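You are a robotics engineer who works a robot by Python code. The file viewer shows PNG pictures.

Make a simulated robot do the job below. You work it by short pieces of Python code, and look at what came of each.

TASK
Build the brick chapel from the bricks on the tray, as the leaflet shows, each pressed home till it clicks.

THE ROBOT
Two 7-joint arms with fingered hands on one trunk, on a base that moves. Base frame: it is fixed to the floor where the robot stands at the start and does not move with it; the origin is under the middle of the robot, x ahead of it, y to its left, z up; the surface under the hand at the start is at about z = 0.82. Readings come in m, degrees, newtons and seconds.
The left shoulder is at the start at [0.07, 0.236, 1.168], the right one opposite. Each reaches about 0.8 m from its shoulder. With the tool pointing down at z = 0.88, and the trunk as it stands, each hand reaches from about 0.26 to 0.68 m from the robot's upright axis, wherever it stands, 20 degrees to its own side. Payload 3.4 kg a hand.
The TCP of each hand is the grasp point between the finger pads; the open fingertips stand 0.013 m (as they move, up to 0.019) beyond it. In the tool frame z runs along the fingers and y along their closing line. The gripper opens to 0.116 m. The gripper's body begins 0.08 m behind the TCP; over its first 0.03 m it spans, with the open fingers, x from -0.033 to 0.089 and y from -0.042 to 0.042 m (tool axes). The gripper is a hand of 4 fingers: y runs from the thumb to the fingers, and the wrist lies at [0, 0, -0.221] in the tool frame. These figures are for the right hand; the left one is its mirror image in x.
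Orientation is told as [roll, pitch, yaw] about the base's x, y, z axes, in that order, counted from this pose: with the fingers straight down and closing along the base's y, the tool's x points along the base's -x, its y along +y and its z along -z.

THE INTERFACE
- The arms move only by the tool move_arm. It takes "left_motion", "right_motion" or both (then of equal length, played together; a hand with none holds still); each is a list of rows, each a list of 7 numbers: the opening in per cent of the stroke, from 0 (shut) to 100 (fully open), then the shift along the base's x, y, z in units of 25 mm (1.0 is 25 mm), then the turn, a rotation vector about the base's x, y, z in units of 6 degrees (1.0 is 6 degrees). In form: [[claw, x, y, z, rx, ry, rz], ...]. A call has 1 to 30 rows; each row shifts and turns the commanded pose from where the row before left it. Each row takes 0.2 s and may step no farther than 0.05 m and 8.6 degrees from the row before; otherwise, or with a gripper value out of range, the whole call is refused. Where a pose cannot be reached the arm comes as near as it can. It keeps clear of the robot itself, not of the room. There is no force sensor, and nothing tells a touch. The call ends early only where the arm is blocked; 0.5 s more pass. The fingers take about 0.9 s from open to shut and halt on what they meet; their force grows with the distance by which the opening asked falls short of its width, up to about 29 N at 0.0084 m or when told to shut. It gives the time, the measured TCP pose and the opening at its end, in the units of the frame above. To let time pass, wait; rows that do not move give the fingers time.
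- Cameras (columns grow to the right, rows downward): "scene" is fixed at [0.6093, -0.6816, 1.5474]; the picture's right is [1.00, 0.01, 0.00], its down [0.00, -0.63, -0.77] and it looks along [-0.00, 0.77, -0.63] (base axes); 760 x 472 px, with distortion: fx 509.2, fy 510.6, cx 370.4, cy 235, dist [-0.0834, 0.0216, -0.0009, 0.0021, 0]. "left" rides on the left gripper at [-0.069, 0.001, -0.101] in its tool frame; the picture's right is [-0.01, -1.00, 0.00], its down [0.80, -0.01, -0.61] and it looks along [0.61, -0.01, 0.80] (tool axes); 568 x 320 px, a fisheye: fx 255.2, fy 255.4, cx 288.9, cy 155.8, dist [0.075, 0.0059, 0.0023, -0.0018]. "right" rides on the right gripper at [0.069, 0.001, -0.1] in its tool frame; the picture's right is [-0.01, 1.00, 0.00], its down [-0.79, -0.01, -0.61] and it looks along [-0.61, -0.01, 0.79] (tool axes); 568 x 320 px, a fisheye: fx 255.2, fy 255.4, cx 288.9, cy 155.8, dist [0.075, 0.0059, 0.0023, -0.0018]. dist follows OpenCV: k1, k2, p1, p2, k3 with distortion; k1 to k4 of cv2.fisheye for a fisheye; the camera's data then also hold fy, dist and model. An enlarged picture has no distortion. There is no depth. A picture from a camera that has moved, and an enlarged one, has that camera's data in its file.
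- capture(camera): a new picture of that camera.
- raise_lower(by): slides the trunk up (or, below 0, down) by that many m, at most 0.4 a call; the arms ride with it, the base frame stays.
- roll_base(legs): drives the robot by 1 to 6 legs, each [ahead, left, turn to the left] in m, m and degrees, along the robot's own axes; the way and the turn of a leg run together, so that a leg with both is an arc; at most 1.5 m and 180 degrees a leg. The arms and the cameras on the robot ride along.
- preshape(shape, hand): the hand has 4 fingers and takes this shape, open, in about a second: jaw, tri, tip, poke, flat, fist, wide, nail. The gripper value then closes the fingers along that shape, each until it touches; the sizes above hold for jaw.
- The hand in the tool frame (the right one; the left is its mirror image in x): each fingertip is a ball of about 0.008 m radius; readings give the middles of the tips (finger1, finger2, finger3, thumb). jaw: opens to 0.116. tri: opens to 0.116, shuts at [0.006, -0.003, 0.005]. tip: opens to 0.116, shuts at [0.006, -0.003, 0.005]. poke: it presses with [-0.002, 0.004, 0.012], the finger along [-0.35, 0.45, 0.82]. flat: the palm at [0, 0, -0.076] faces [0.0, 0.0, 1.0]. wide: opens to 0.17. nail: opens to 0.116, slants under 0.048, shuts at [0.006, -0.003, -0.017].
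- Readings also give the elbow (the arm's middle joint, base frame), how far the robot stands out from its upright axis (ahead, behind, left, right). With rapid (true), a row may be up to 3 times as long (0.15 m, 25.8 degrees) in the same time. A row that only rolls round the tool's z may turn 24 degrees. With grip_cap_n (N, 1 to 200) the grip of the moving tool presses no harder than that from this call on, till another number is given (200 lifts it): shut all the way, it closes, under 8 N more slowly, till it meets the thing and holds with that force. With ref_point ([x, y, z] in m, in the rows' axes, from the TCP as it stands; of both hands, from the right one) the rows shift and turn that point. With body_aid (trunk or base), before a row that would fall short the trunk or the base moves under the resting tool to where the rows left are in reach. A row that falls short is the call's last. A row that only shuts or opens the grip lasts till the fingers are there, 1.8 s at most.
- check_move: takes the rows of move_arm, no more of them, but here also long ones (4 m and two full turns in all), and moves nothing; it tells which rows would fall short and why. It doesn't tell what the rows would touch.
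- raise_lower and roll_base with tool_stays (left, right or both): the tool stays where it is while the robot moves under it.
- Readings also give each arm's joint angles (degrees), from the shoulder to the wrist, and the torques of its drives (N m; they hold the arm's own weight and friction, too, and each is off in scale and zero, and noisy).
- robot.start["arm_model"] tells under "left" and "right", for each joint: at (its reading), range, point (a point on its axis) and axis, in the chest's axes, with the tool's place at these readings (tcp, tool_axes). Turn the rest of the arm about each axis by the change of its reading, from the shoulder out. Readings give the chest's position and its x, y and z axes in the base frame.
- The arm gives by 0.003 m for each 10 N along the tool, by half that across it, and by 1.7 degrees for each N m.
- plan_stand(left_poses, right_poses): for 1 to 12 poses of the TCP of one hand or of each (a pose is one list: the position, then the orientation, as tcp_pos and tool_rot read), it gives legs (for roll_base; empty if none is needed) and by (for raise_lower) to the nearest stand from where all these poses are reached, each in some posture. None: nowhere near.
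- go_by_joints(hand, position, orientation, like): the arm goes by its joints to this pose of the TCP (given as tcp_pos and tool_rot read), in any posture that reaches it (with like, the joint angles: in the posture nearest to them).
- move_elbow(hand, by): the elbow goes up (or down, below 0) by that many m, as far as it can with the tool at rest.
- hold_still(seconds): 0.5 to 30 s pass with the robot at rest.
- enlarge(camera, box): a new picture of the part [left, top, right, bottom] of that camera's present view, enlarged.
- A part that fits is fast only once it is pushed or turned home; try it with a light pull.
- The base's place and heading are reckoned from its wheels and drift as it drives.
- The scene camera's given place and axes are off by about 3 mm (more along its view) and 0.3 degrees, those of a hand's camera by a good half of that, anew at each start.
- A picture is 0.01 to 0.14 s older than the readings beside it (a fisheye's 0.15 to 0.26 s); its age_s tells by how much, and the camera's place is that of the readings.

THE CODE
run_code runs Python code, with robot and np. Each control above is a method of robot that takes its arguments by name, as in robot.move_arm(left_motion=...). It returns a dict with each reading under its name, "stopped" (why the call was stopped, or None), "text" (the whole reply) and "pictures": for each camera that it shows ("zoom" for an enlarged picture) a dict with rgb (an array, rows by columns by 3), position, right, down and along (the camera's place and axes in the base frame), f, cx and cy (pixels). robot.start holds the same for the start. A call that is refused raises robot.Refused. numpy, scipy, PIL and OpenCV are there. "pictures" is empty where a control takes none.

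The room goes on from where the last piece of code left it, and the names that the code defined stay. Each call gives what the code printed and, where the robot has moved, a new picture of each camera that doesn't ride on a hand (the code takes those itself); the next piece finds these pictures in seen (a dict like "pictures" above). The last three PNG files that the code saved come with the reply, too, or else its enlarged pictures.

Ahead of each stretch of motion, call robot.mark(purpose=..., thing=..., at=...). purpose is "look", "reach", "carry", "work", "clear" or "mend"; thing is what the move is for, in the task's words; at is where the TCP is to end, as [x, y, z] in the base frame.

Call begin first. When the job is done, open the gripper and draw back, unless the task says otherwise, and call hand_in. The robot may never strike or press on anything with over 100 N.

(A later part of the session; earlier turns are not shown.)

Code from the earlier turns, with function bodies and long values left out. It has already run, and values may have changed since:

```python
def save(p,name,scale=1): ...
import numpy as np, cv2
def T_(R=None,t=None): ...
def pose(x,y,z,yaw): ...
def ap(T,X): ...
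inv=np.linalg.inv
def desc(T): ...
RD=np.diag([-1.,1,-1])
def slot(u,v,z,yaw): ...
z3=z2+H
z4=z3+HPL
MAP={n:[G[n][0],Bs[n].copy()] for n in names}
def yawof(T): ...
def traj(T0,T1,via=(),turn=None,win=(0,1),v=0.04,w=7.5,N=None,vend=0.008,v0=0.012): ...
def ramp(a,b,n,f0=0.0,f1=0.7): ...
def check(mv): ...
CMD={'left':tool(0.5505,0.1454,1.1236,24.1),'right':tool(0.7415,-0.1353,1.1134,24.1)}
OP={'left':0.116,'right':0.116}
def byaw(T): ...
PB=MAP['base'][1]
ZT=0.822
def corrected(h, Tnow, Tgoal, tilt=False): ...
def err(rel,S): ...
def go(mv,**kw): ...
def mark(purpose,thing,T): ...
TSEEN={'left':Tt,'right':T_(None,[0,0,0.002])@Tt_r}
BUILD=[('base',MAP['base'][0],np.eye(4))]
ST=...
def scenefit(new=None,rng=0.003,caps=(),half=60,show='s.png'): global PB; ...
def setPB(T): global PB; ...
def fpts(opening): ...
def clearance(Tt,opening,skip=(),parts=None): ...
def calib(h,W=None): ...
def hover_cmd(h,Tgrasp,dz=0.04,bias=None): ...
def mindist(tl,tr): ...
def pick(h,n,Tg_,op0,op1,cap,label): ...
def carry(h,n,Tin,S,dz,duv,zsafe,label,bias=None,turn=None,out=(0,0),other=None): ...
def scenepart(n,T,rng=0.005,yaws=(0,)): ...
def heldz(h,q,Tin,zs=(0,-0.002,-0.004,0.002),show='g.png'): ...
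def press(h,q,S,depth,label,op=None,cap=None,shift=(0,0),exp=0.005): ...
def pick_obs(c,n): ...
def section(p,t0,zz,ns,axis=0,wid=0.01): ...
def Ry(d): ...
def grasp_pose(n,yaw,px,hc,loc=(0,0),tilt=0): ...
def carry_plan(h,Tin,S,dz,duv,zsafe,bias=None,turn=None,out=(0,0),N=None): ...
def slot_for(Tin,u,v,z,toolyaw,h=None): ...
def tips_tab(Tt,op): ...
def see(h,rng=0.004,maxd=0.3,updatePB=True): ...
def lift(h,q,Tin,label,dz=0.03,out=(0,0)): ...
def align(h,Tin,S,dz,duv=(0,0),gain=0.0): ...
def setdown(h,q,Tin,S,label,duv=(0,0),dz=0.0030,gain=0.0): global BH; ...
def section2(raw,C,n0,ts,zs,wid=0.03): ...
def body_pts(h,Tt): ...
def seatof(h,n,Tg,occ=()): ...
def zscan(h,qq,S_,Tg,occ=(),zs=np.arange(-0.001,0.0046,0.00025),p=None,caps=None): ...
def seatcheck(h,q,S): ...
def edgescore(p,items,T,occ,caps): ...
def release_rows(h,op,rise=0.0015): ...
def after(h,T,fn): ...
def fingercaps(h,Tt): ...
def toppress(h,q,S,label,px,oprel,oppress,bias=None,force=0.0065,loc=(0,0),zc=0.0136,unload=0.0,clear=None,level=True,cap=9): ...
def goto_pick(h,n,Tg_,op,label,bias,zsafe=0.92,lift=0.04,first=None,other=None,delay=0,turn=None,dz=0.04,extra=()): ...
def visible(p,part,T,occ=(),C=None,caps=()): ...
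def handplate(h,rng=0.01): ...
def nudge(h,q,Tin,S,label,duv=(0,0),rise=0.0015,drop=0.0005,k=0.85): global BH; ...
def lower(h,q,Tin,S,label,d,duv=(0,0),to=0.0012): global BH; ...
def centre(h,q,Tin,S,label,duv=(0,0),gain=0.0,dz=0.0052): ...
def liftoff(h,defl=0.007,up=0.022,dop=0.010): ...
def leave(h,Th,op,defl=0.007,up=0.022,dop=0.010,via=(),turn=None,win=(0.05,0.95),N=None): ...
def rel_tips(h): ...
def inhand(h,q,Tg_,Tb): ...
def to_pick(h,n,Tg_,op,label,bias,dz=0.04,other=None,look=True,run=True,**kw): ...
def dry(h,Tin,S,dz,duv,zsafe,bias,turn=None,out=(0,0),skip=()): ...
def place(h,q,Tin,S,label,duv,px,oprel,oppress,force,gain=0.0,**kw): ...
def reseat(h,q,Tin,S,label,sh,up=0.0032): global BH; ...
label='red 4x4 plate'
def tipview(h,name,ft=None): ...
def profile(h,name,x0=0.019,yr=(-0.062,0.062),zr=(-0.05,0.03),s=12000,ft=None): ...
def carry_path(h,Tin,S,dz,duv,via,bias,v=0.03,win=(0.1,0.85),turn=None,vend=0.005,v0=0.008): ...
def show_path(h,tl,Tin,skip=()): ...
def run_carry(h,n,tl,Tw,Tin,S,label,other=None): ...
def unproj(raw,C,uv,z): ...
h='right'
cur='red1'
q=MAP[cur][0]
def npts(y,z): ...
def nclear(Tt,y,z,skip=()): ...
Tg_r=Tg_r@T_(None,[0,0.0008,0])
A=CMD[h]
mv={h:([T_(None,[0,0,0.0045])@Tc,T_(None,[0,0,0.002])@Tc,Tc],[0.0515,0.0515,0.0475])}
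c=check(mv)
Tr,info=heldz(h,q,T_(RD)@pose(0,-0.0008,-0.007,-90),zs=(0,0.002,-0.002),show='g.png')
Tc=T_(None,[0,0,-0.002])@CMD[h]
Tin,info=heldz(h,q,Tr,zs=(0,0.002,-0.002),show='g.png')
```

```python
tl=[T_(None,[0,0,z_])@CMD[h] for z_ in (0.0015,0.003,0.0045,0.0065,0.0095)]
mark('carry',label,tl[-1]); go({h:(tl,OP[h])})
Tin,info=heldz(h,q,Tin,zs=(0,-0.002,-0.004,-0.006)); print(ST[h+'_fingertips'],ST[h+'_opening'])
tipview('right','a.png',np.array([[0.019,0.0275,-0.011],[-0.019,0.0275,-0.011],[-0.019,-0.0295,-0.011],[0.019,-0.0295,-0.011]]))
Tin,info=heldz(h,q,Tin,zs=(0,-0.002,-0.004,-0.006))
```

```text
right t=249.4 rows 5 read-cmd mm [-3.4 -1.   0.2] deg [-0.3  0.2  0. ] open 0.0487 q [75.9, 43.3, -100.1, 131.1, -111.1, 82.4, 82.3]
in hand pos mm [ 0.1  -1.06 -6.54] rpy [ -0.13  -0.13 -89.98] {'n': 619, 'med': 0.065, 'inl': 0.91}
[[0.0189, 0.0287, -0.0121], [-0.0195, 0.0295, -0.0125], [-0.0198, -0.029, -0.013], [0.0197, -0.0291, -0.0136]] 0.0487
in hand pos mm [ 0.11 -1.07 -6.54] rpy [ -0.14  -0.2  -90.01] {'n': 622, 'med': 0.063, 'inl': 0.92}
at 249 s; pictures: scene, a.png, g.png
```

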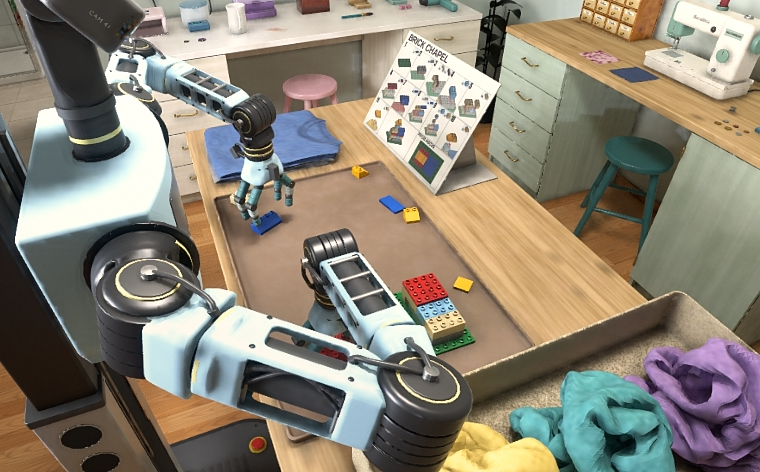

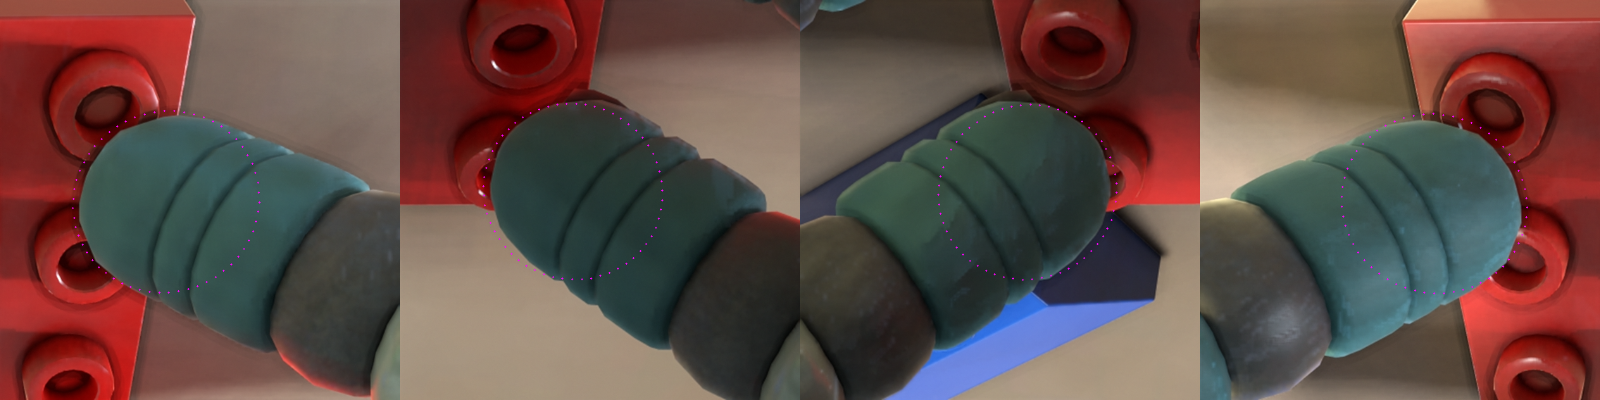

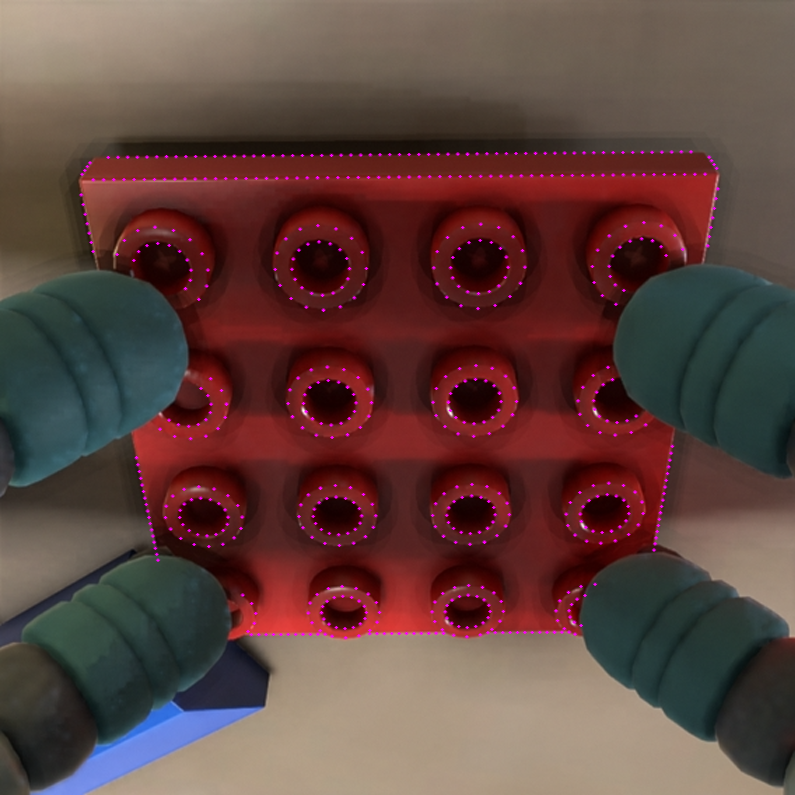

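```python
Tp,i1=scenefit(rng=0.004,show=None)
if i1['inl']>0.6: setPB(Tp)
S=slot_for(Tin,7,3,z3,111.8); print(desc(S))
tl,Tw=carry_path(h,Tin,S,0.0095,(0.003,0),lambda a,e:[a+[0,-0.001,0.018],a+[0,-0.002,0.036],np.r_[(a+0.4*(e-a))[:2],e[2]+0.008],e+[0,0,0.009]],(-0.0023,-0.0019,0.0004),v=0.022,v0=0.005,win=(0.15,0.8))
show_path(h,tl,Tin,skip=(cur,))
qq=MAP[cur][0]
def partclear(T,qq,skip):
    X=ap(T,qq.X[::3]); m=[]
    for n,(q2,T2) in MAP.items():
        if n in skip: continue
        l_=ap(inv(T2),X); top=q2.h+(0.004 if len(q2.studs) else 0)
        d=np.c_[abs(l_[:,0])-q2.a,abs(l_[:,1])-q2.b,np.maximum(l_[:,2]-top,-l_[:,2])]
        m.append((round(float((np.linalg.norm(np.maximum(d,0),axis=1)+np.minimum(d.max(1),0)).min())*1000,1),n))
    return min(m)
print([partclear(T_(None,[-0.0023,-0.0019,0])@T@Tin,qq,(cur,)) for T in tl])
```

```text
plate moved pos mm [0.08 0.1  0.  ] rpy [ 0.    0.   -0.02] {'n': 3086, 'med': 0.125, 'inl': 0.7}
pos mm [32.   0.  44.8] rpy [ 0.  0. 90.]
every row is in reach (12 rows) 0.392
[ 0.5627 -0.1391  0.8487] 121.9 uvz [ 5.9 -8.6 20.1] [(1.3, 'bs1')]
[ 0.5652 -0.1394  0.8686] 121.9 uvz [ 6.  -8.5 40.1] [(13.6, 'bs1')]
[ 0.5835 -0.1338  0.8774] 121.0 uvz [ 6.1 -7.3 48.9] [(24.9, 'bs1')]
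[ 0.6031 -0.1277  0.8826] 119.6 uvz [ 6.2 -6.  54.1] [(30.5, 'tan22')]
[ 0.623  -0.1216  0.8863] 117.9 uvz [ 6.3 -4.7 57.7] [(28.3, 'tan22')]
[ 0.6432 -0.1155  0.8887] 116.1 uvz [ 6.5 -3.4 60.2] [(30.7, 'tan22')]
[ 0.6634 -0.1095  0.8901] 114.4 uvz [ 6.6 -2.1 61.6] [(15.1, 'red2')]
[ 0.6837 -0.1036  0.8909] 113.0 uvz [ 6.7 -0.8 62.3] [(4.1, 'red2')]
[ 0.7041 -0.0978  0.891 ] 112.0 uvz [ 6.9  0.6 62.4] [(6.1, 'red2')]
[ 0.7244 -0.0919  0.8906] 111.9 uvz [ 7.   1.9 62. ] [(6.9, 'lb3')]
[ 0.7406 -0.0872  0.8888] 111.9 uvz [ 7.1  2.9 60.2] [(4.8, 'lb2')]
[ 0.7446 -0.0861  0.8824] 111.9 uvz [ 7.1  3.2 53.9] [(-1.5, 'lb2')]
[(3.1, 'bs1'), (17.4, 'bs1'), (25.7, 'bs1'), (31.3, 'bs1'), (34.8, 'tan22'), (37.2, 'tan22'), (22.4, 'red2'), (7.3, 'red2'), (7.2, 'red2'), (6.7, 'red2'), (5.4, 'red2'), (3.2, 'red2')]
at 249 s; pictures: scene, 1099_zoom.png
```

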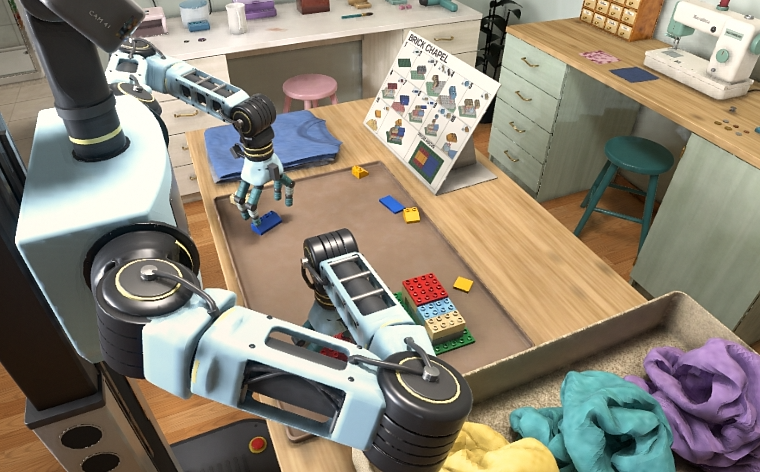

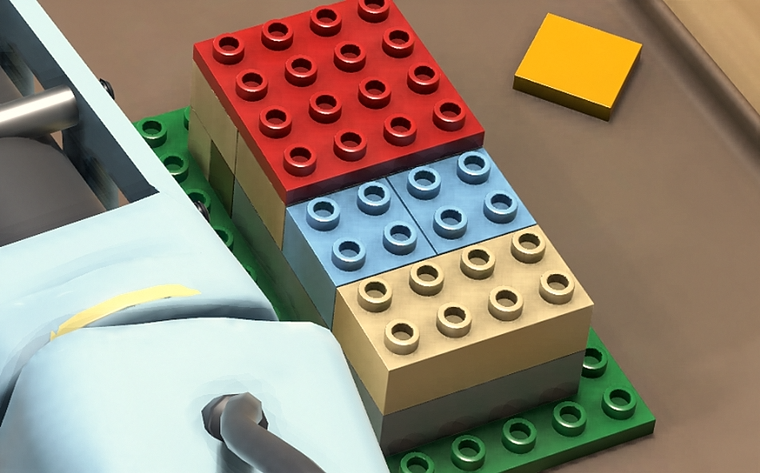

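```python
tl,Tw=carry_path(h,Tin,S,0.0095,(0.003,0),lambda a,e:[a+[0,-0.004,0.012],a+[0,-0.005,0.036],np.r_[(a+0.4*(e-a)+[0,-0.005,0])[:2],e[2]+0.011],e+[0,-0.002,0.012]],(-0.0023,-0.0019,0.0004),v=0.022,v0=0.005,win=(0.15,0.8))
print([partclear(T_(None,[-0.0023,-0.0019,0])@T@Tin,qq,(cur,)) for T in tl])
Tg,Tin,rel=run_carry(h,cur,tl,Tw,Tin,S,label)
```

```text
[(5.5, 'bs1'), (17.7, 'bs1'), (27.2, 'bs1'), (34.2, 'bs1'), (37.3, 'tan22'), (40.0, 'tan22'), (23.4, 'red2'), (10.3, 'red2'), (10.3, 'red2'), (9.9, 'red2'), (7.4, 'red2'), (3.2, 'red2')]
right t=252.3 rows 12 read-cmd mm [-3.  -0.5  0.8] deg [-0.1 -0.1  0.1] open 0.0487 q [81.0, 35.0, -90.2, 92.4, -98.1, 84.9, 59.9]
build {'n': 1648, 'med': 0.043, 'inl': 0.86} tcp-cmd mm [-1.94 -2.17  0.16] rot [-0.34  0.3  -0.27]
held {'n': 613, 'med': 0.049, 'inl': 0.94} in hand pos mm [ 0.1  -1.09 -6.69] rpy [  0.24  -0.06 -90.04]
off slot (u,v,z) mm [3.42 0.22 9.1 ] rot deg [-0.05 -0.05 -0.29]
[14.1, 0.85, 6.67, 0.44, -0.18, -0.08, 0.03] [[0.0189, 0.0287, -0.0121], [-0.0195, 0.0295, -0.0125], [-0.0198, -0.029, -0.013], [0.0197, -0.0291, -0.0136]]
at 252 s; pictures: scene, a.png
```

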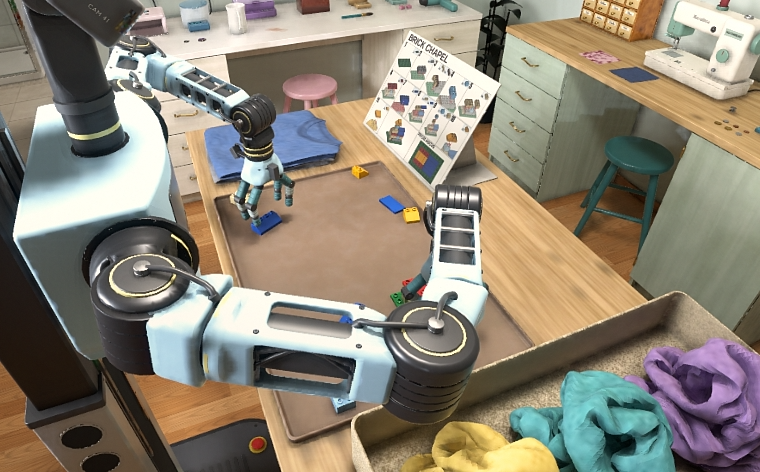

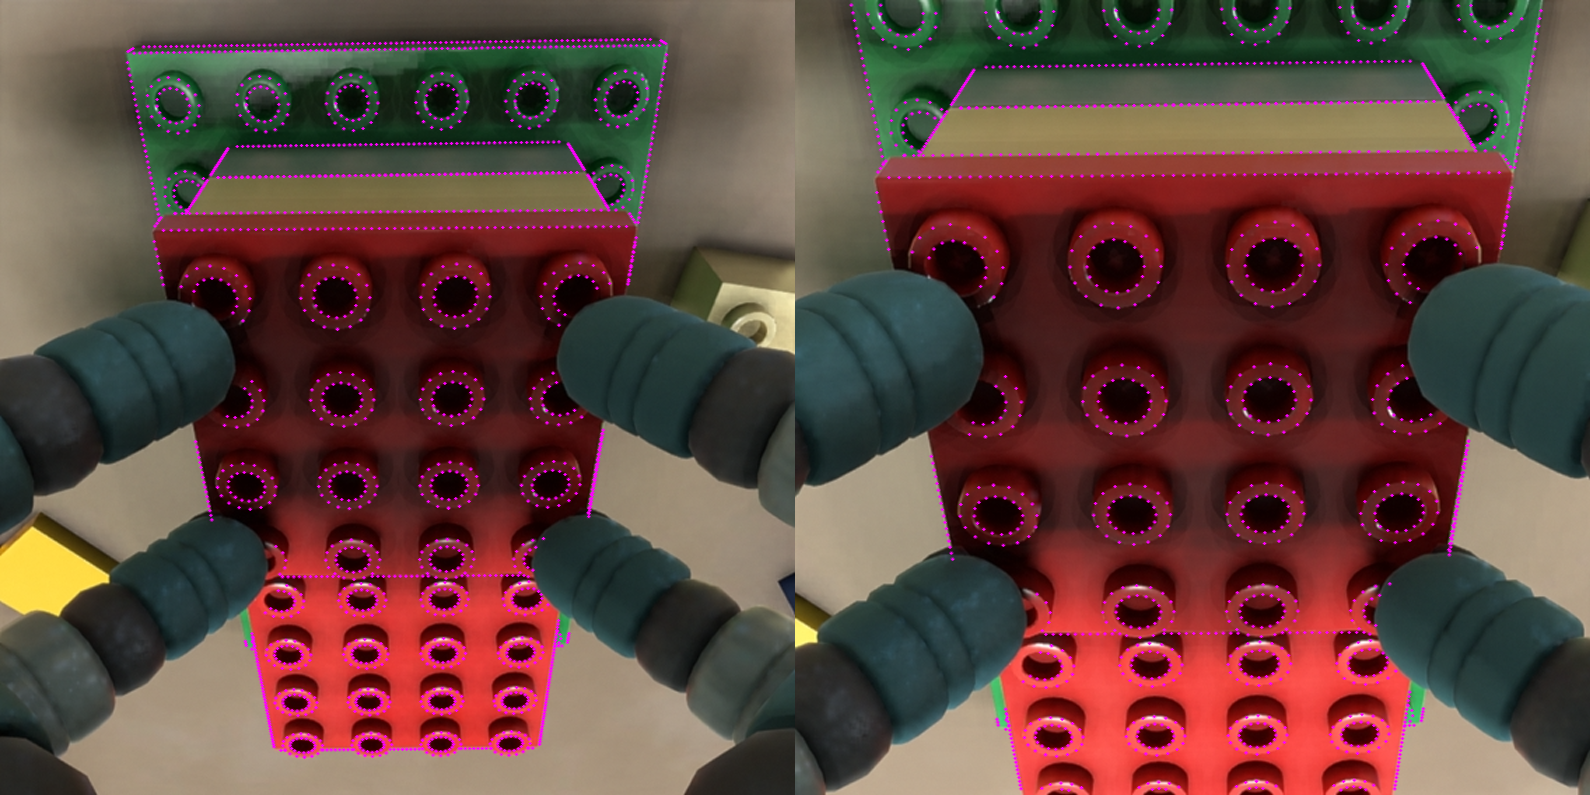

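```python
Tg,Tin,rel,d,r_=centre(h,q,Tin,S,label,(0.0003,0),0.0,dz=0.0052)
Tg,Tin,rel,d,r_=lower(h,q,Tin,S,label,d,(0.0001,0))
```

```text
right t=253.2 rows 2 read-cmd mm [-0.6 -0.7 -0.3] deg [-0.2 -0.1 -0.2] open 0.0487 q [80.6, 34.4, -90.4, 91.8, -98.4, 84.5, 60.0]
build {'n': 1732, 'med': 0.043, 'inl': 0.88} tcp-cmd mm [-0.55 -2.62  0.16] rot [-0.32  0.14 -0.55]
held {'n': 616, 'med': 0.052, 'inl': 0.95} in hand pos mm [ 0.14 -1.1  -6.72] rpy [  0.24  -0.01 -90.01]
off slot (u,v,z) mm [1.22 1.13 5.18] rot deg [ 0.05 -0.07 -0.25]
right t=253.8 rows 1 read-cmd mm [-1.2 -0.1 -0.1] deg [-0.2 -0.1 -0.2] open 0.0487 q [80.6, 34.4, -90.5, 92.0, -98.5, 84.5, 59.7]
build {'n': 1717, 'med': 0.046, 'inl': 0.83} tcp-cmd mm [-0.28 -2.31 -0.72] rot [-0.39  0.26 -0.35]
held {'n': 610, 'med': 0.053, 'inl': 0.95} in hand pos mm [ 0.14 -1.08 -6.73] rpy [  0.26   0.02 -90.  ]
off slot (u,v,z) mm [0.3  0.57 4.28] rot deg [-0.12 -0.08  0.21]
right t=254.4 rows 2 read-cmd mm [-0.6 -0.8  5.3] deg [-0.2 -0.2 -0.2] open 0.0487 q [80.4, 34.4, -90.5, 91.9, -98.6, 84.3, 59.8]
build {'n': 1611, 'med': 0.048, 'inl': 0.87} tcp-cmd mm [-0.68 -2.31  2.62] rot [-0.25  0.1  -0.37]
held {'n': 614, 'med': 0.054, 'inl': 0.94} in hand pos mm [ 0.13 -1.18 -6.63] rpy [  0.33   0.04 -90.13]
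off slot (u,v,z) mm [ 0.02 -0.02  3.63] rot deg [0.07 0.07 0.06]
[11.35, 0.27, 5.53, 0.28, 0.03, -0.1, -0.08]
at 254 s; pictures: scene, a.png
```

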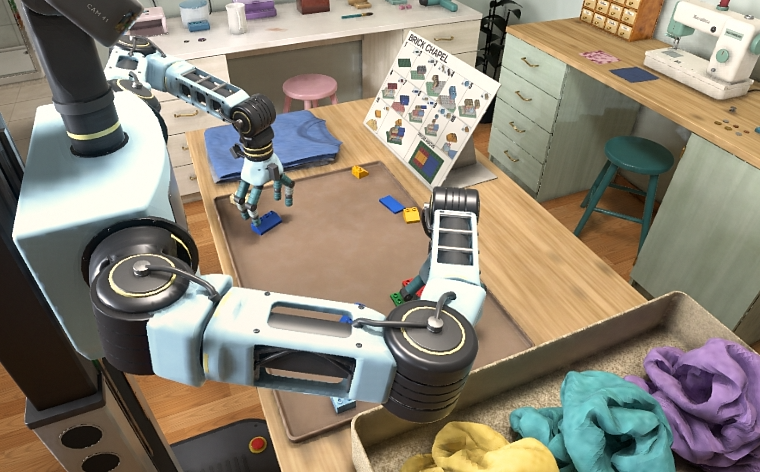

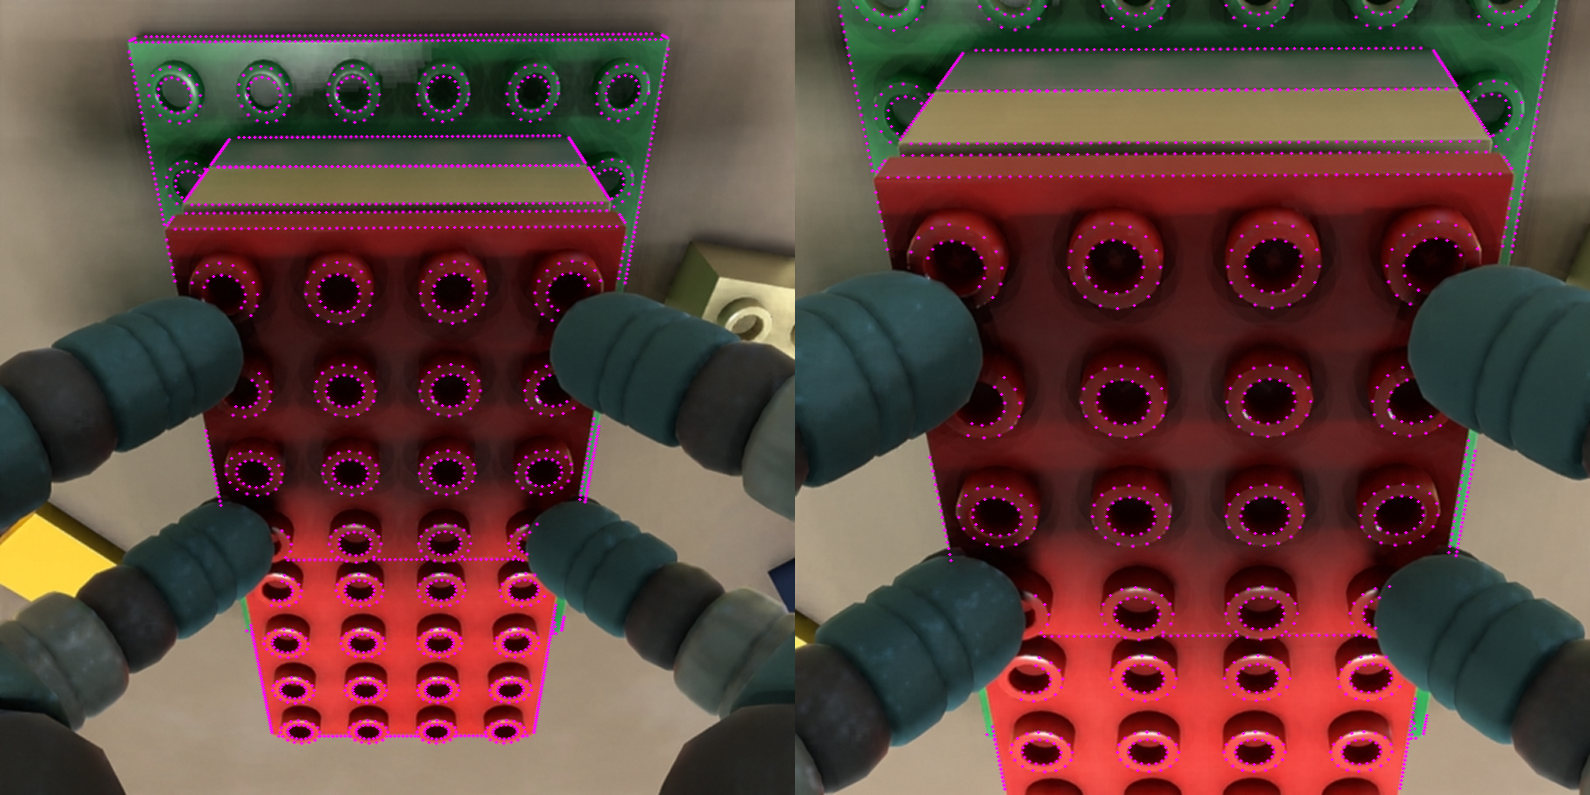

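```python
Tg,T,zz,_=press(h,q,S,0.018,label,cap=9,exp=0.013)
```

```text
right t=255.8 rows 5 read-cmd mm [-1.2 -0.4 20.8] deg [ 0.3 -0.6 -0.3] open 0.0483 q [79.9, 34.1, -90.6, 91.1, -99.3, 83.5, 59.4]
build {'n': 1591, 'med': 0.051, 'inl': 0.89} tcp-cmd mm [-0.92 -2.1  18.  ] rot [ 0.08 -0.32 -0.38]
height scan: best 3.00 mm score at 0/1/2/3/4: [2.27 2.44 2.77 4.32 2.25] n 578
in hand pos mm [-0.15 -1.31 -4.65] rpy [  0.11   0.62 -90.18]
[-5.86, -1.14, -6.51, 0.29, 1.0, -0.69, -0.1] [[0.0194, 0.0282, -0.0146], [-0.0186, 0.0295, -0.0139], [-0.0198, -0.029, -0.013], [0.0197, -0.0291, -0.0136]]
at 256 s; pictures: scene, b.png
```

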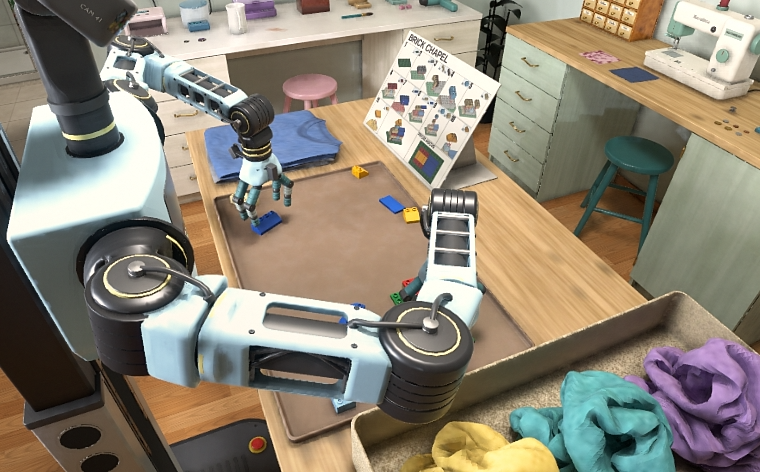

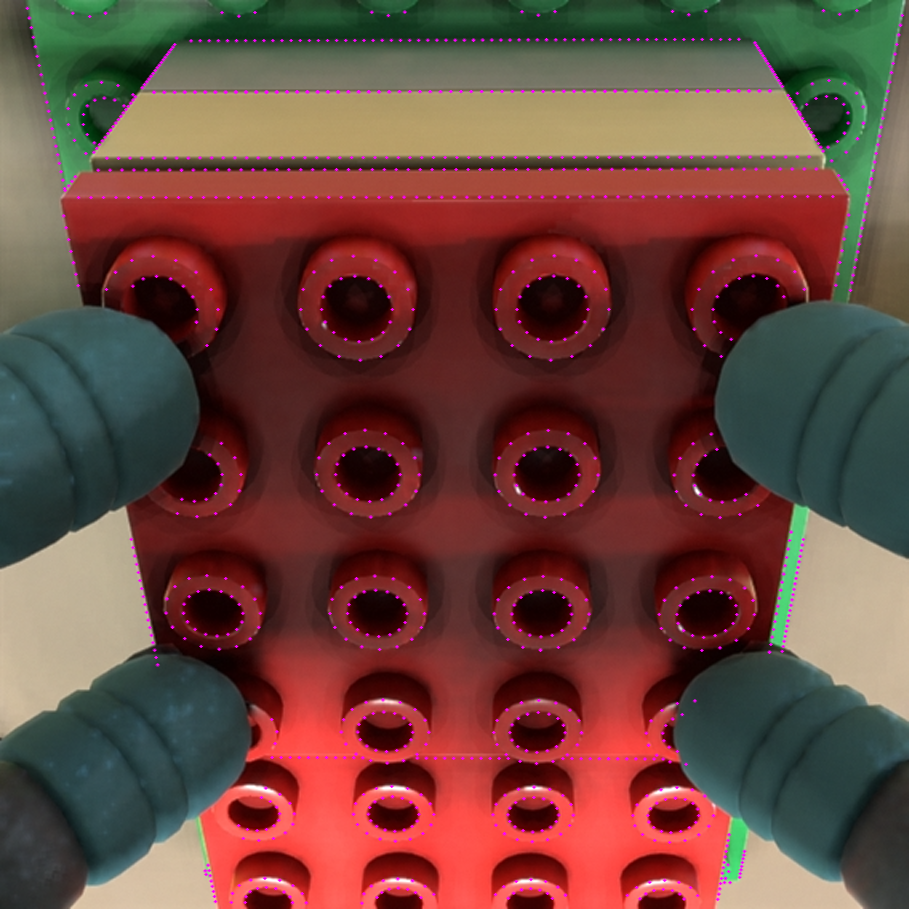

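```python
Tg,T,zz,_=press(h,q,S,0.004,label,exp=0.002)
```

```text
right t=256.4 rows 2 read-cmd mm [-1.3 -0.1 19.6] deg [ 0.4 -0.6 -0.3] open 0.0483 q [79.6, 34.0, -90.7, 91.0, -99.5, 83.2, 59.4]
build {'n': 1640, 'med': 0.047, 'inl': 0.87} tcp-cmd mm [-0.98 -2.08 21.09] rot [ 0.11 -0.48 -0.39]
height scan: best 2.00 mm score at 0/1/2/3/4: [2.31 2.45 4.01 2.39 1.94] n 574
in hand pos mm [-0.19 -1.34 -4.75] rpy [  0.15   0.78 -90.17]
[-6.86, -1.32, -6.59, 0.03, 0.7, -0.89, -0.12] [[0.0194, 0.0282, -0.0146], [-0.0186, 0.0295, -0.0139], [-0.0198, -0.029, -0.013], [0.0197, -0.0291, -0.0136]]
at 256 s; pictures: scene, b.png
```

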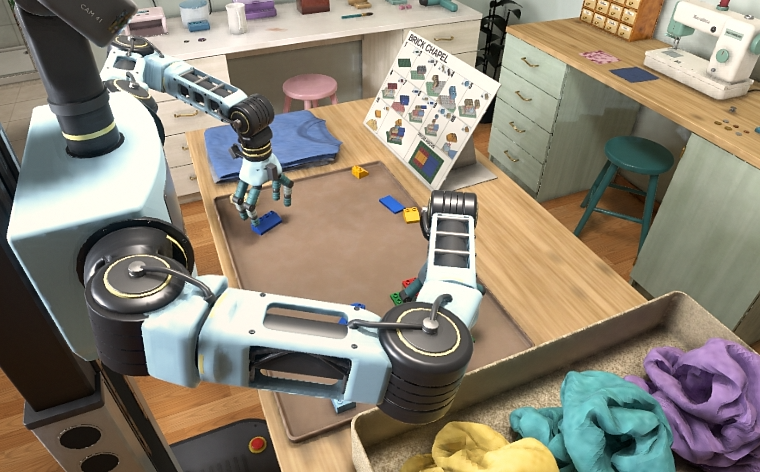

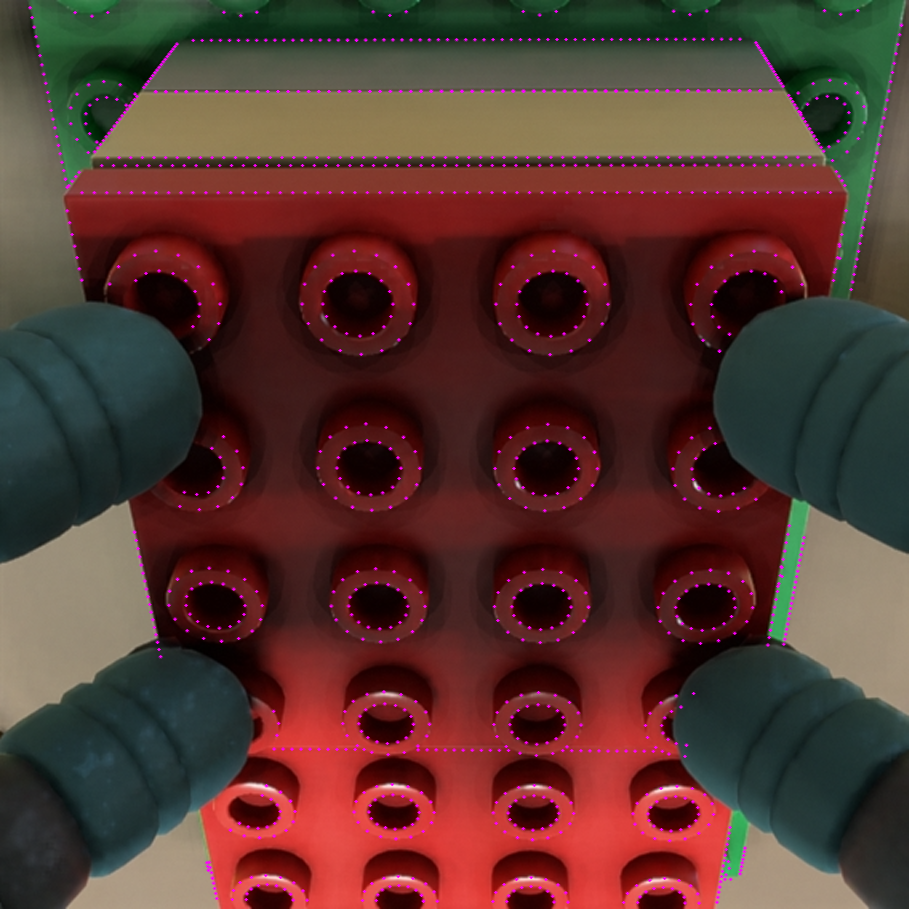

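```python
Tg,T,zz,_=seatcheck(h,q,S)
```

```text
build {'n': 1682, 'med': 0.047, 'inl': 0.83} tcp-cmd mm [-0.97 -2.08 21.08] rot [ 0.1  -0.48 -0.4 ]
height scan: best 2.00 mm score at 0/1/2/3/4: [2.37 2.53 4.16 2.42 2.  ] n 574
in hand pos mm [-0.18 -1.33 -4.74] rpy [  0.16   0.78 -90.16]
[-6.86, -1.32, -6.59, 0.03, 0.7, -0.89, -0.12] [[0.0194, 0.0282, -0.0146], [-0.0186, 0.0295, -0.0139], [-0.0198, -0.029, -0.013], [0.0197, -0.0291, -0.0136]]
at 256 s; pictures: b.png
```

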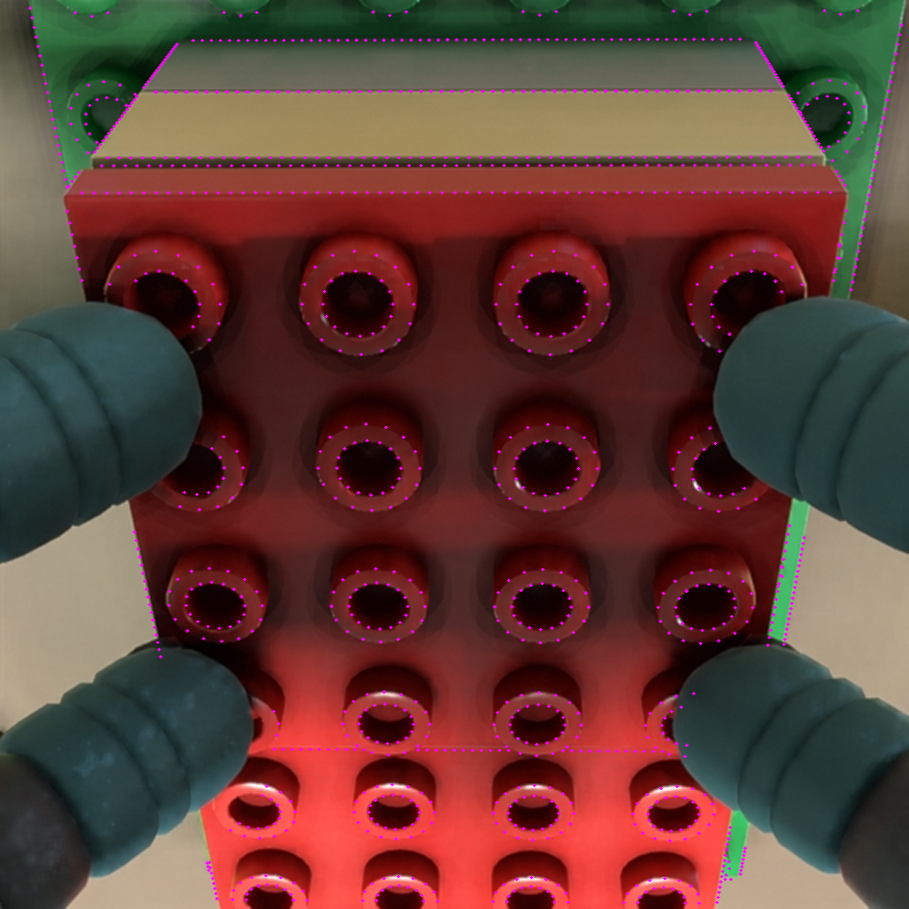

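```python
r=robot.hold_still(seconds=0.5)
TSEEN[h]=T_(None,[0,0,-0.002])@TSEEN[h]
Tg,T,zz,_=seatcheck(h,q,S)
```

```text
build {'n': 1661, 'med': 0.049, 'inl': 0.85} tcp-cmd mm [-0.98 -2.08 19.01] rot [ 0.15 -0.3  -0.37]
height scan: best 0.25 mm score at 0/1/2/3/4: [4.3  2.56 1.97 1.8  1.77] n 561
in hand pos mm [-0.2  -1.36 -4.41] rpy [  0.05   0.63 -90.19]
[-6.86, -1.32, -6.59, 0.03, 0.7, -0.89, -0.12] [[0.0194, 0.0282, -0.0146], [-0.0186, 0.0295, -0.0139], [-0.0198, -0.029, -0.013], [0.0197, -0.0291, -0.0136]]
at 257 s; pictures: scene, b.png
```

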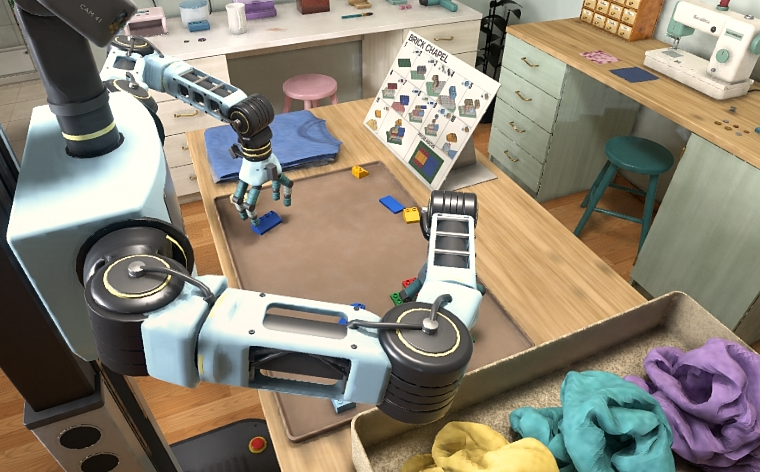

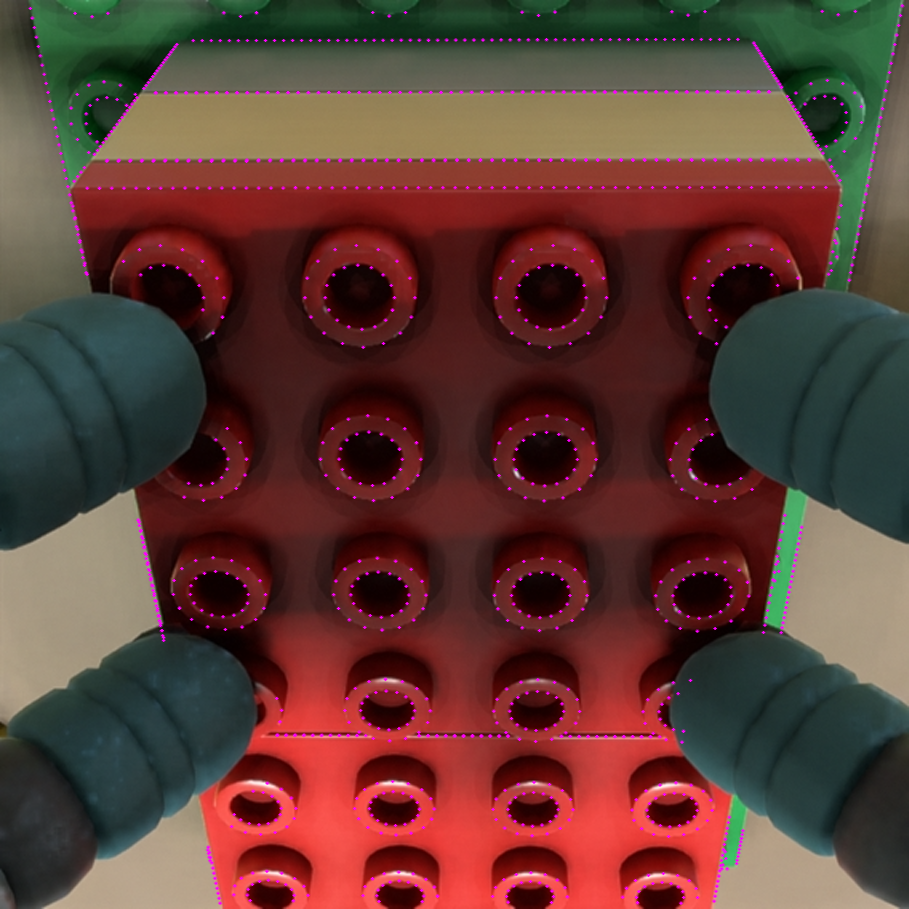

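```python
BUILD.append((cur,q,S)); setPB(PB)
cur='bs1'; q=MAP[cur][0]; label='blue 2x4 slope'
Tg_r=grasp_pose(cur,byaw(MAP[cur][1])+270,0.019,0.015,loc=(0,0.004)); print(yawof(Tg_r),clearance(Tg_r,0.076),clearance(Tg_r,0.10))
Th=hover_cmd(h,Tg_r,0.04,(-0.0018,-0.002,0.0003))
A=CMD[h]; up=[T_(None,[0,0,z_])@A for z_ in (0.008,0.0155,0.020,0.027,0.043,0.056)]
a=up[-1]; tr=up+traj(a,Th,via=[a[:3,3]+[0,0,0.004],np.r_[(0.45*a[:3,3]+0.55*Th[:3,3])[:2],a[2,3]]],win=(0.05,0.95),v0=0.018)
opr=[0.049,0.052,0.052,0.052,0.052,0.056]+ramp(0.056,0.116,len(tr)-6,0.0,0.95)
print([float(clearance(T,o)[0][0]) for T,o in zip(tr,opr)])
mv={h:(tr,opr)}; c=check(mv); print(c); assert c.startswith('every')
mark('reach',label,Th); go(mv)
r=robot.preshape(shape='jaw',hand='right'); print(r['time'],r['right_opening'])
Tt,pics,items,C2,raw=see(h); save(raw,'r.png',1.5)
Tp,i1=scenefit(rng=0.005)
```

```text
155.1054369679827 [(np.float64(6.1), 'bs1'), (np.float64(48.3), 'base'), (np.float64(58.6), 'red2')] [(np.float64(18.1), 'bs1'), (np.float64(41.6), 'base'), (np.float64(57.4), 'red2')]
[-7.9, -6.4, -6.4, -6.4, 5.2, 18.3, 21.4, 20.7, 19.4, 17.0, 13.4, 16.1, 30.7, 36.1, 36.6]
every row is in reach (15 rows)
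right t=260.4 rows 15 read-cmd mm [-2.1 -1.5 -1.1] deg [-0.2 -0.2 -0.2] open 0.1158 q [79.5, 26.3, -93.6, 116.7, -102.3, 87.2, 50.3]
261.3 0.1158
seen ['bs1'] med px 0.32 tcp-cmd mm [-1.68 -3.35 -1.28] rot [-0.18 -0.08 -0.44] 
plate moved pos mm [-0.06 -4.64  0.  ] rpy [ 0.    0.   -0.17] {'n': 847, 'med': 0.282, 'inl': 0.38}
at 261 s; pictures: scene, r.png, s.png
```

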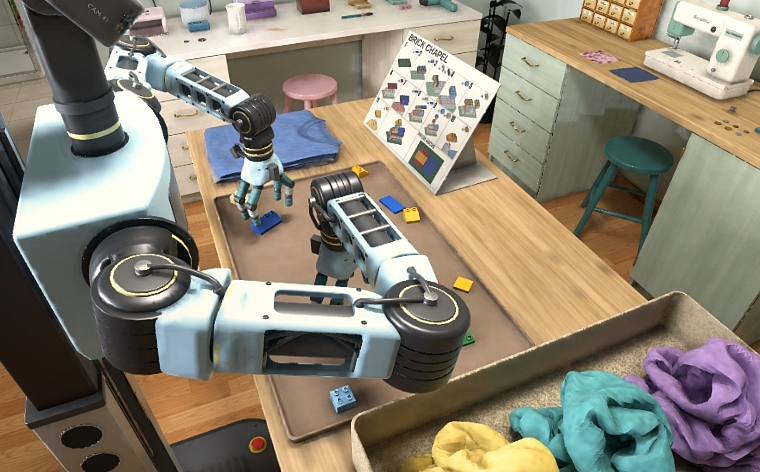

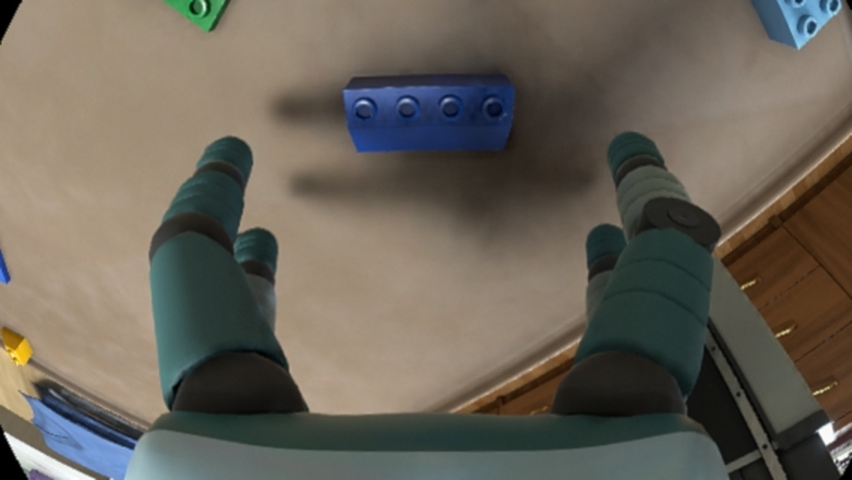

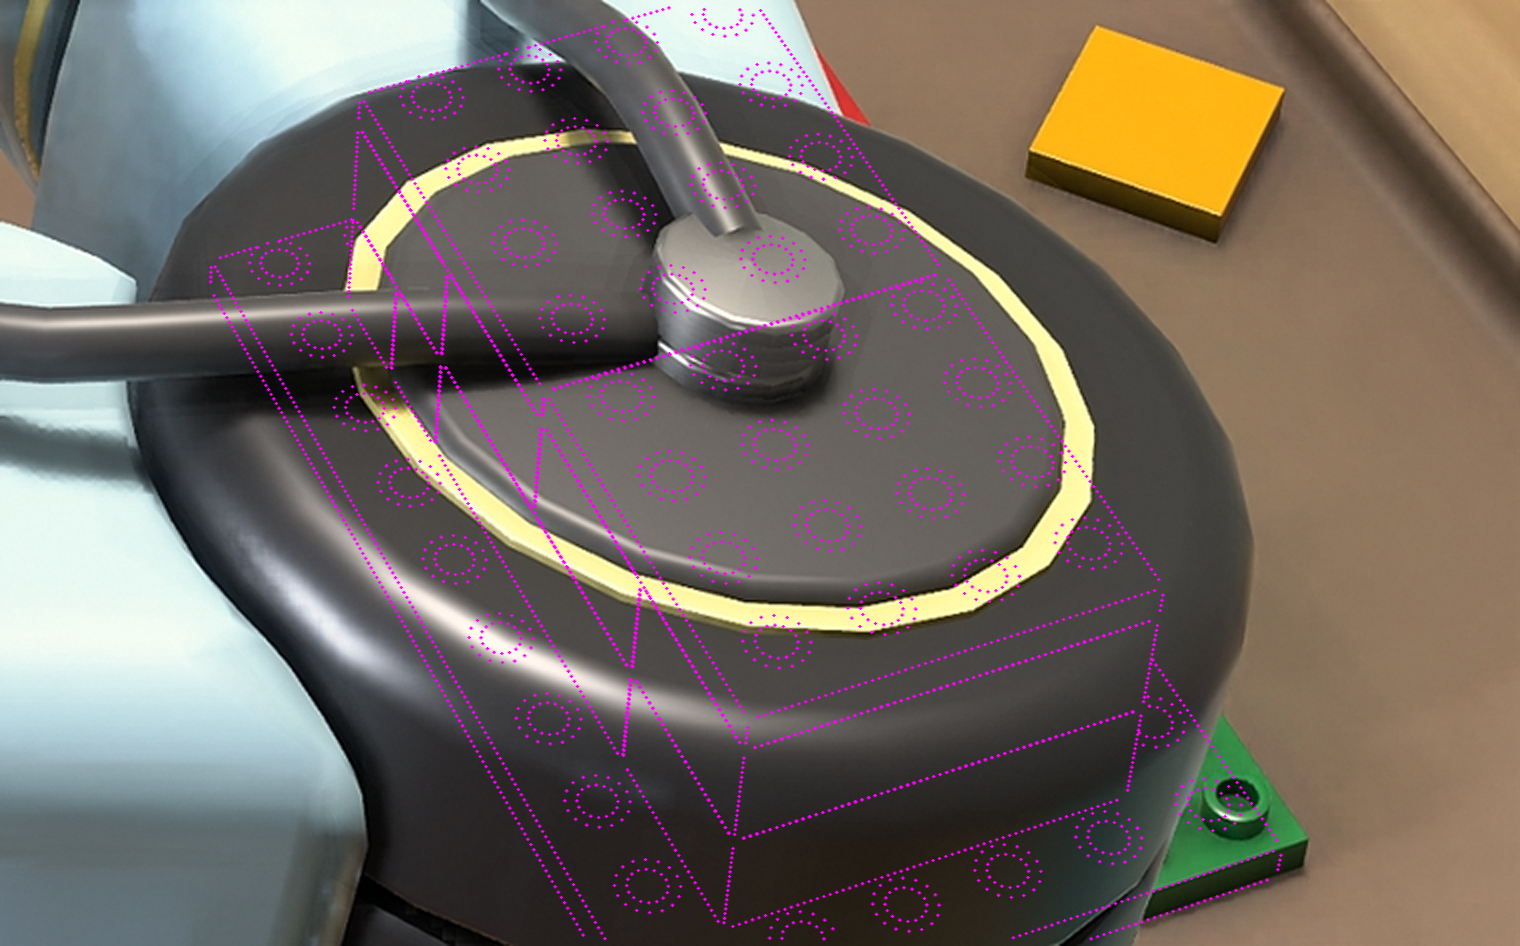

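```python
def pick2(h,n,Tg_,op0,op1,cap,label,other=None):
    Tc=corrected(h,TSEEN[h],Tg_)
    tl=traj(CMD[h],Tc,via=[Tc[:3,3]+[0,0,0.026]],vend=0.005,v=0.014)
    ops=ramp(OP[h],op0,len(tl),0,0.8) if abs(OP[h]-op0)>0.003 else [OP[h]]*len(tl)
    tl=tl+[Tc,Tc]; ops=ops+[ops[-1],op1]
    mv={h:(tl,ops)}
    if other:
        (oh,(to,oo)),=other.items(); d=max(0,len(to)+2-len(tl))
        mv={h:([CMD[h]]*d+tl,[OP[h]]*d+ops),oh:(to,oo)}
    c=check(mv); assert c.startswith('every'),c
    mark('reach',label,Tc); go(mv,grip_cap_n=cap)
    return inhand(h,MAP[n][0],Tg_,MAP[n][1])
Tin,info=pick2(h,cur,Tg_r,0.078,0.044,6,label)
S=slot(7,4,z4,180)
tl,Tw=carry_path(h,Tin,S,0.009,(0,0),lambda a,e:[a+[0,0,0.025],np.r_[(a+0.08*(e-a))[:2],e[2]+0.012],np.r_[(a+0.5*(e-a))[:2],e[2]+0.014],e+[0,0,0.012]],(-0.001,-0.002,0.0003),v=0.035,win=(0.06,0.92))
show_path(h,tl,Tin,skip=(cur,)); print([partclear(T@Tin,q,(cur,)) for T in tl])
```

```text
right t=263.6 rows 6 read-cmd mm [-1.   0.1  0.5] deg [-0.3 -0.2 -0.2] open 0.0512 q [76.6, 25.2, -96.5, 114.0, -106.2, 84.2, 49.1]
[[0.0187, 0.0386, 0.005], [-0.0182, 0.0258, 0.0039], [-0.0196, -0.0244, 0.0044], [0.0187, -0.0361, 0.0044]] [12.09, 0.11, 6.56, 0.68, -0.07, 0.04, -0.14]
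in hand pos mm [-15.35  -0.02 -20.61] rpy [-0.63  0.44 89.92] {'n': 445, 'med': 0.058, 'inl': 0.97}
every row is in reach (22 rows) 0.318
[ 0.5678 -0.0519  0.8581] 155.5 uvz [ 1.7 -5.7 15.5] [(60.1, 'base')]
[ 0.5697 -0.0521  0.8711] 151.4 uvz [ 1.8 -5.6 28.5] [(60.4, 'red2')]
[ 0.574  -0.0525  0.8861] 144.5 uvz [ 2.  -5.5 43.5] [(60.8, 'red2')]
[ 0.5796 -0.053   0.8987] 137.2 uvz [ 2.2 -5.3 56.1] [(61.0, 'red2')]
[ 0.5887 -0.0539  0.9069] 129.9 uvz [ 2.5 -4.9 64.2] [(58.8, 'red2')]
[ 0.5991 -0.0548  0.9115] 122.6 uvz [ 2.9 -4.4 68.9] [(54.5, 'red2')]
[ 0.6095 -0.0558  0.914 ] 115.3 uvz [ 3.2 -4.  71.4] [(50.3, 'red2')]
[ 0.6197 -0.0567  0.9152] 108.0 uvz [ 3.5 -3.5 72.6] [(43.9, 'red2')]
[ 0.6298 -0.0577  0.9156] 100.7 uvz [ 3.8 -3.1 73. ] [(36.3, 'red2')]
[ 0.6397 -0.0586  0.9158] 93.4 uvz [ 4.  -2.6 73.1] [(30.6, 'red2')]
[ 0.6495 -0.0595  0.9159] 86.1 uvz [ 4.2 -2.2 73.3] [(27.0, 'red2')]
[ 0.6594 -0.0604  0.916 ] 78.8 uvz [ 4.5 -1.8 73.4] [(25.8, 'red2')]
[ 0.6694 -0.0614  0.916 ] 71.5 uvz [ 4.7 -1.3 73.4] [(25.8, 'red2')]
[ 0.6796 -0.0623  0.916 ] 64.1 uvz [ 4.9 -0.8 73.4] [(25.8, 'red2')]
[ 0.6902 -0.0633  0.9159] 56.8 uvz [ 5.1 -0.3 73.3] [(25.7, 'red1')]
[ 0.7014 -0.0644  0.9158] 49.5 uvz [ 5.3  0.3 73.2] [(25.6, 'red1')]
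[ 0.7133 -0.0655  0.9157] 42.2 uvz [ 5.5  0.9 73. ] [(25.5, 'red1')]
[ 0.7267 -0.0667  0.9154] 34.9 uvz [ 5.8  1.6 72.8] [(25.2, 'red1')]
[ 0.742  -0.0682  0.9148] 27.8 uvz [ 6.1  2.4 72.2] [(24.6, 'red1')]
[ 0.7555 -0.0694  0.9137] 22.8 uvz [ 6.4  3.2 71.1] [(23.5, 'red1')]
[ 0.7698 -0.0707  0.9104] 22.0 uvz [ 6.8  4.  67.8] [(20.2, 'red1')]
[ 0.7722 -0.071   0.9025] 22.0 uvz [ 6.9  4.1 59.9] [(12.3, 'red1')]
[(57.3, 'base'), (58.2, 'tan22'), (56.9, 'tan22'), (57.0, 'tan22'), (55.3, 'tan22'), (53.2, 'tan22'), (49.7, 'red2'), (43.4, 'red2'), (36.4, 'red2'), (30.3, 'red2'), (25.2, 'red2'), (21.1, 'red2'), (18.9, 'red1'), (18.6, 'red1'), (18.4, 'red1'), (18.2, 'red1'), (17.8, 'red2'), (17.3, 'red2'), (16.6, 'red1'), (15.5, 'red2'), (12.2, 'red1'), (4.3, 'red1')]
at 264 s; pictures: scene, g.png
```

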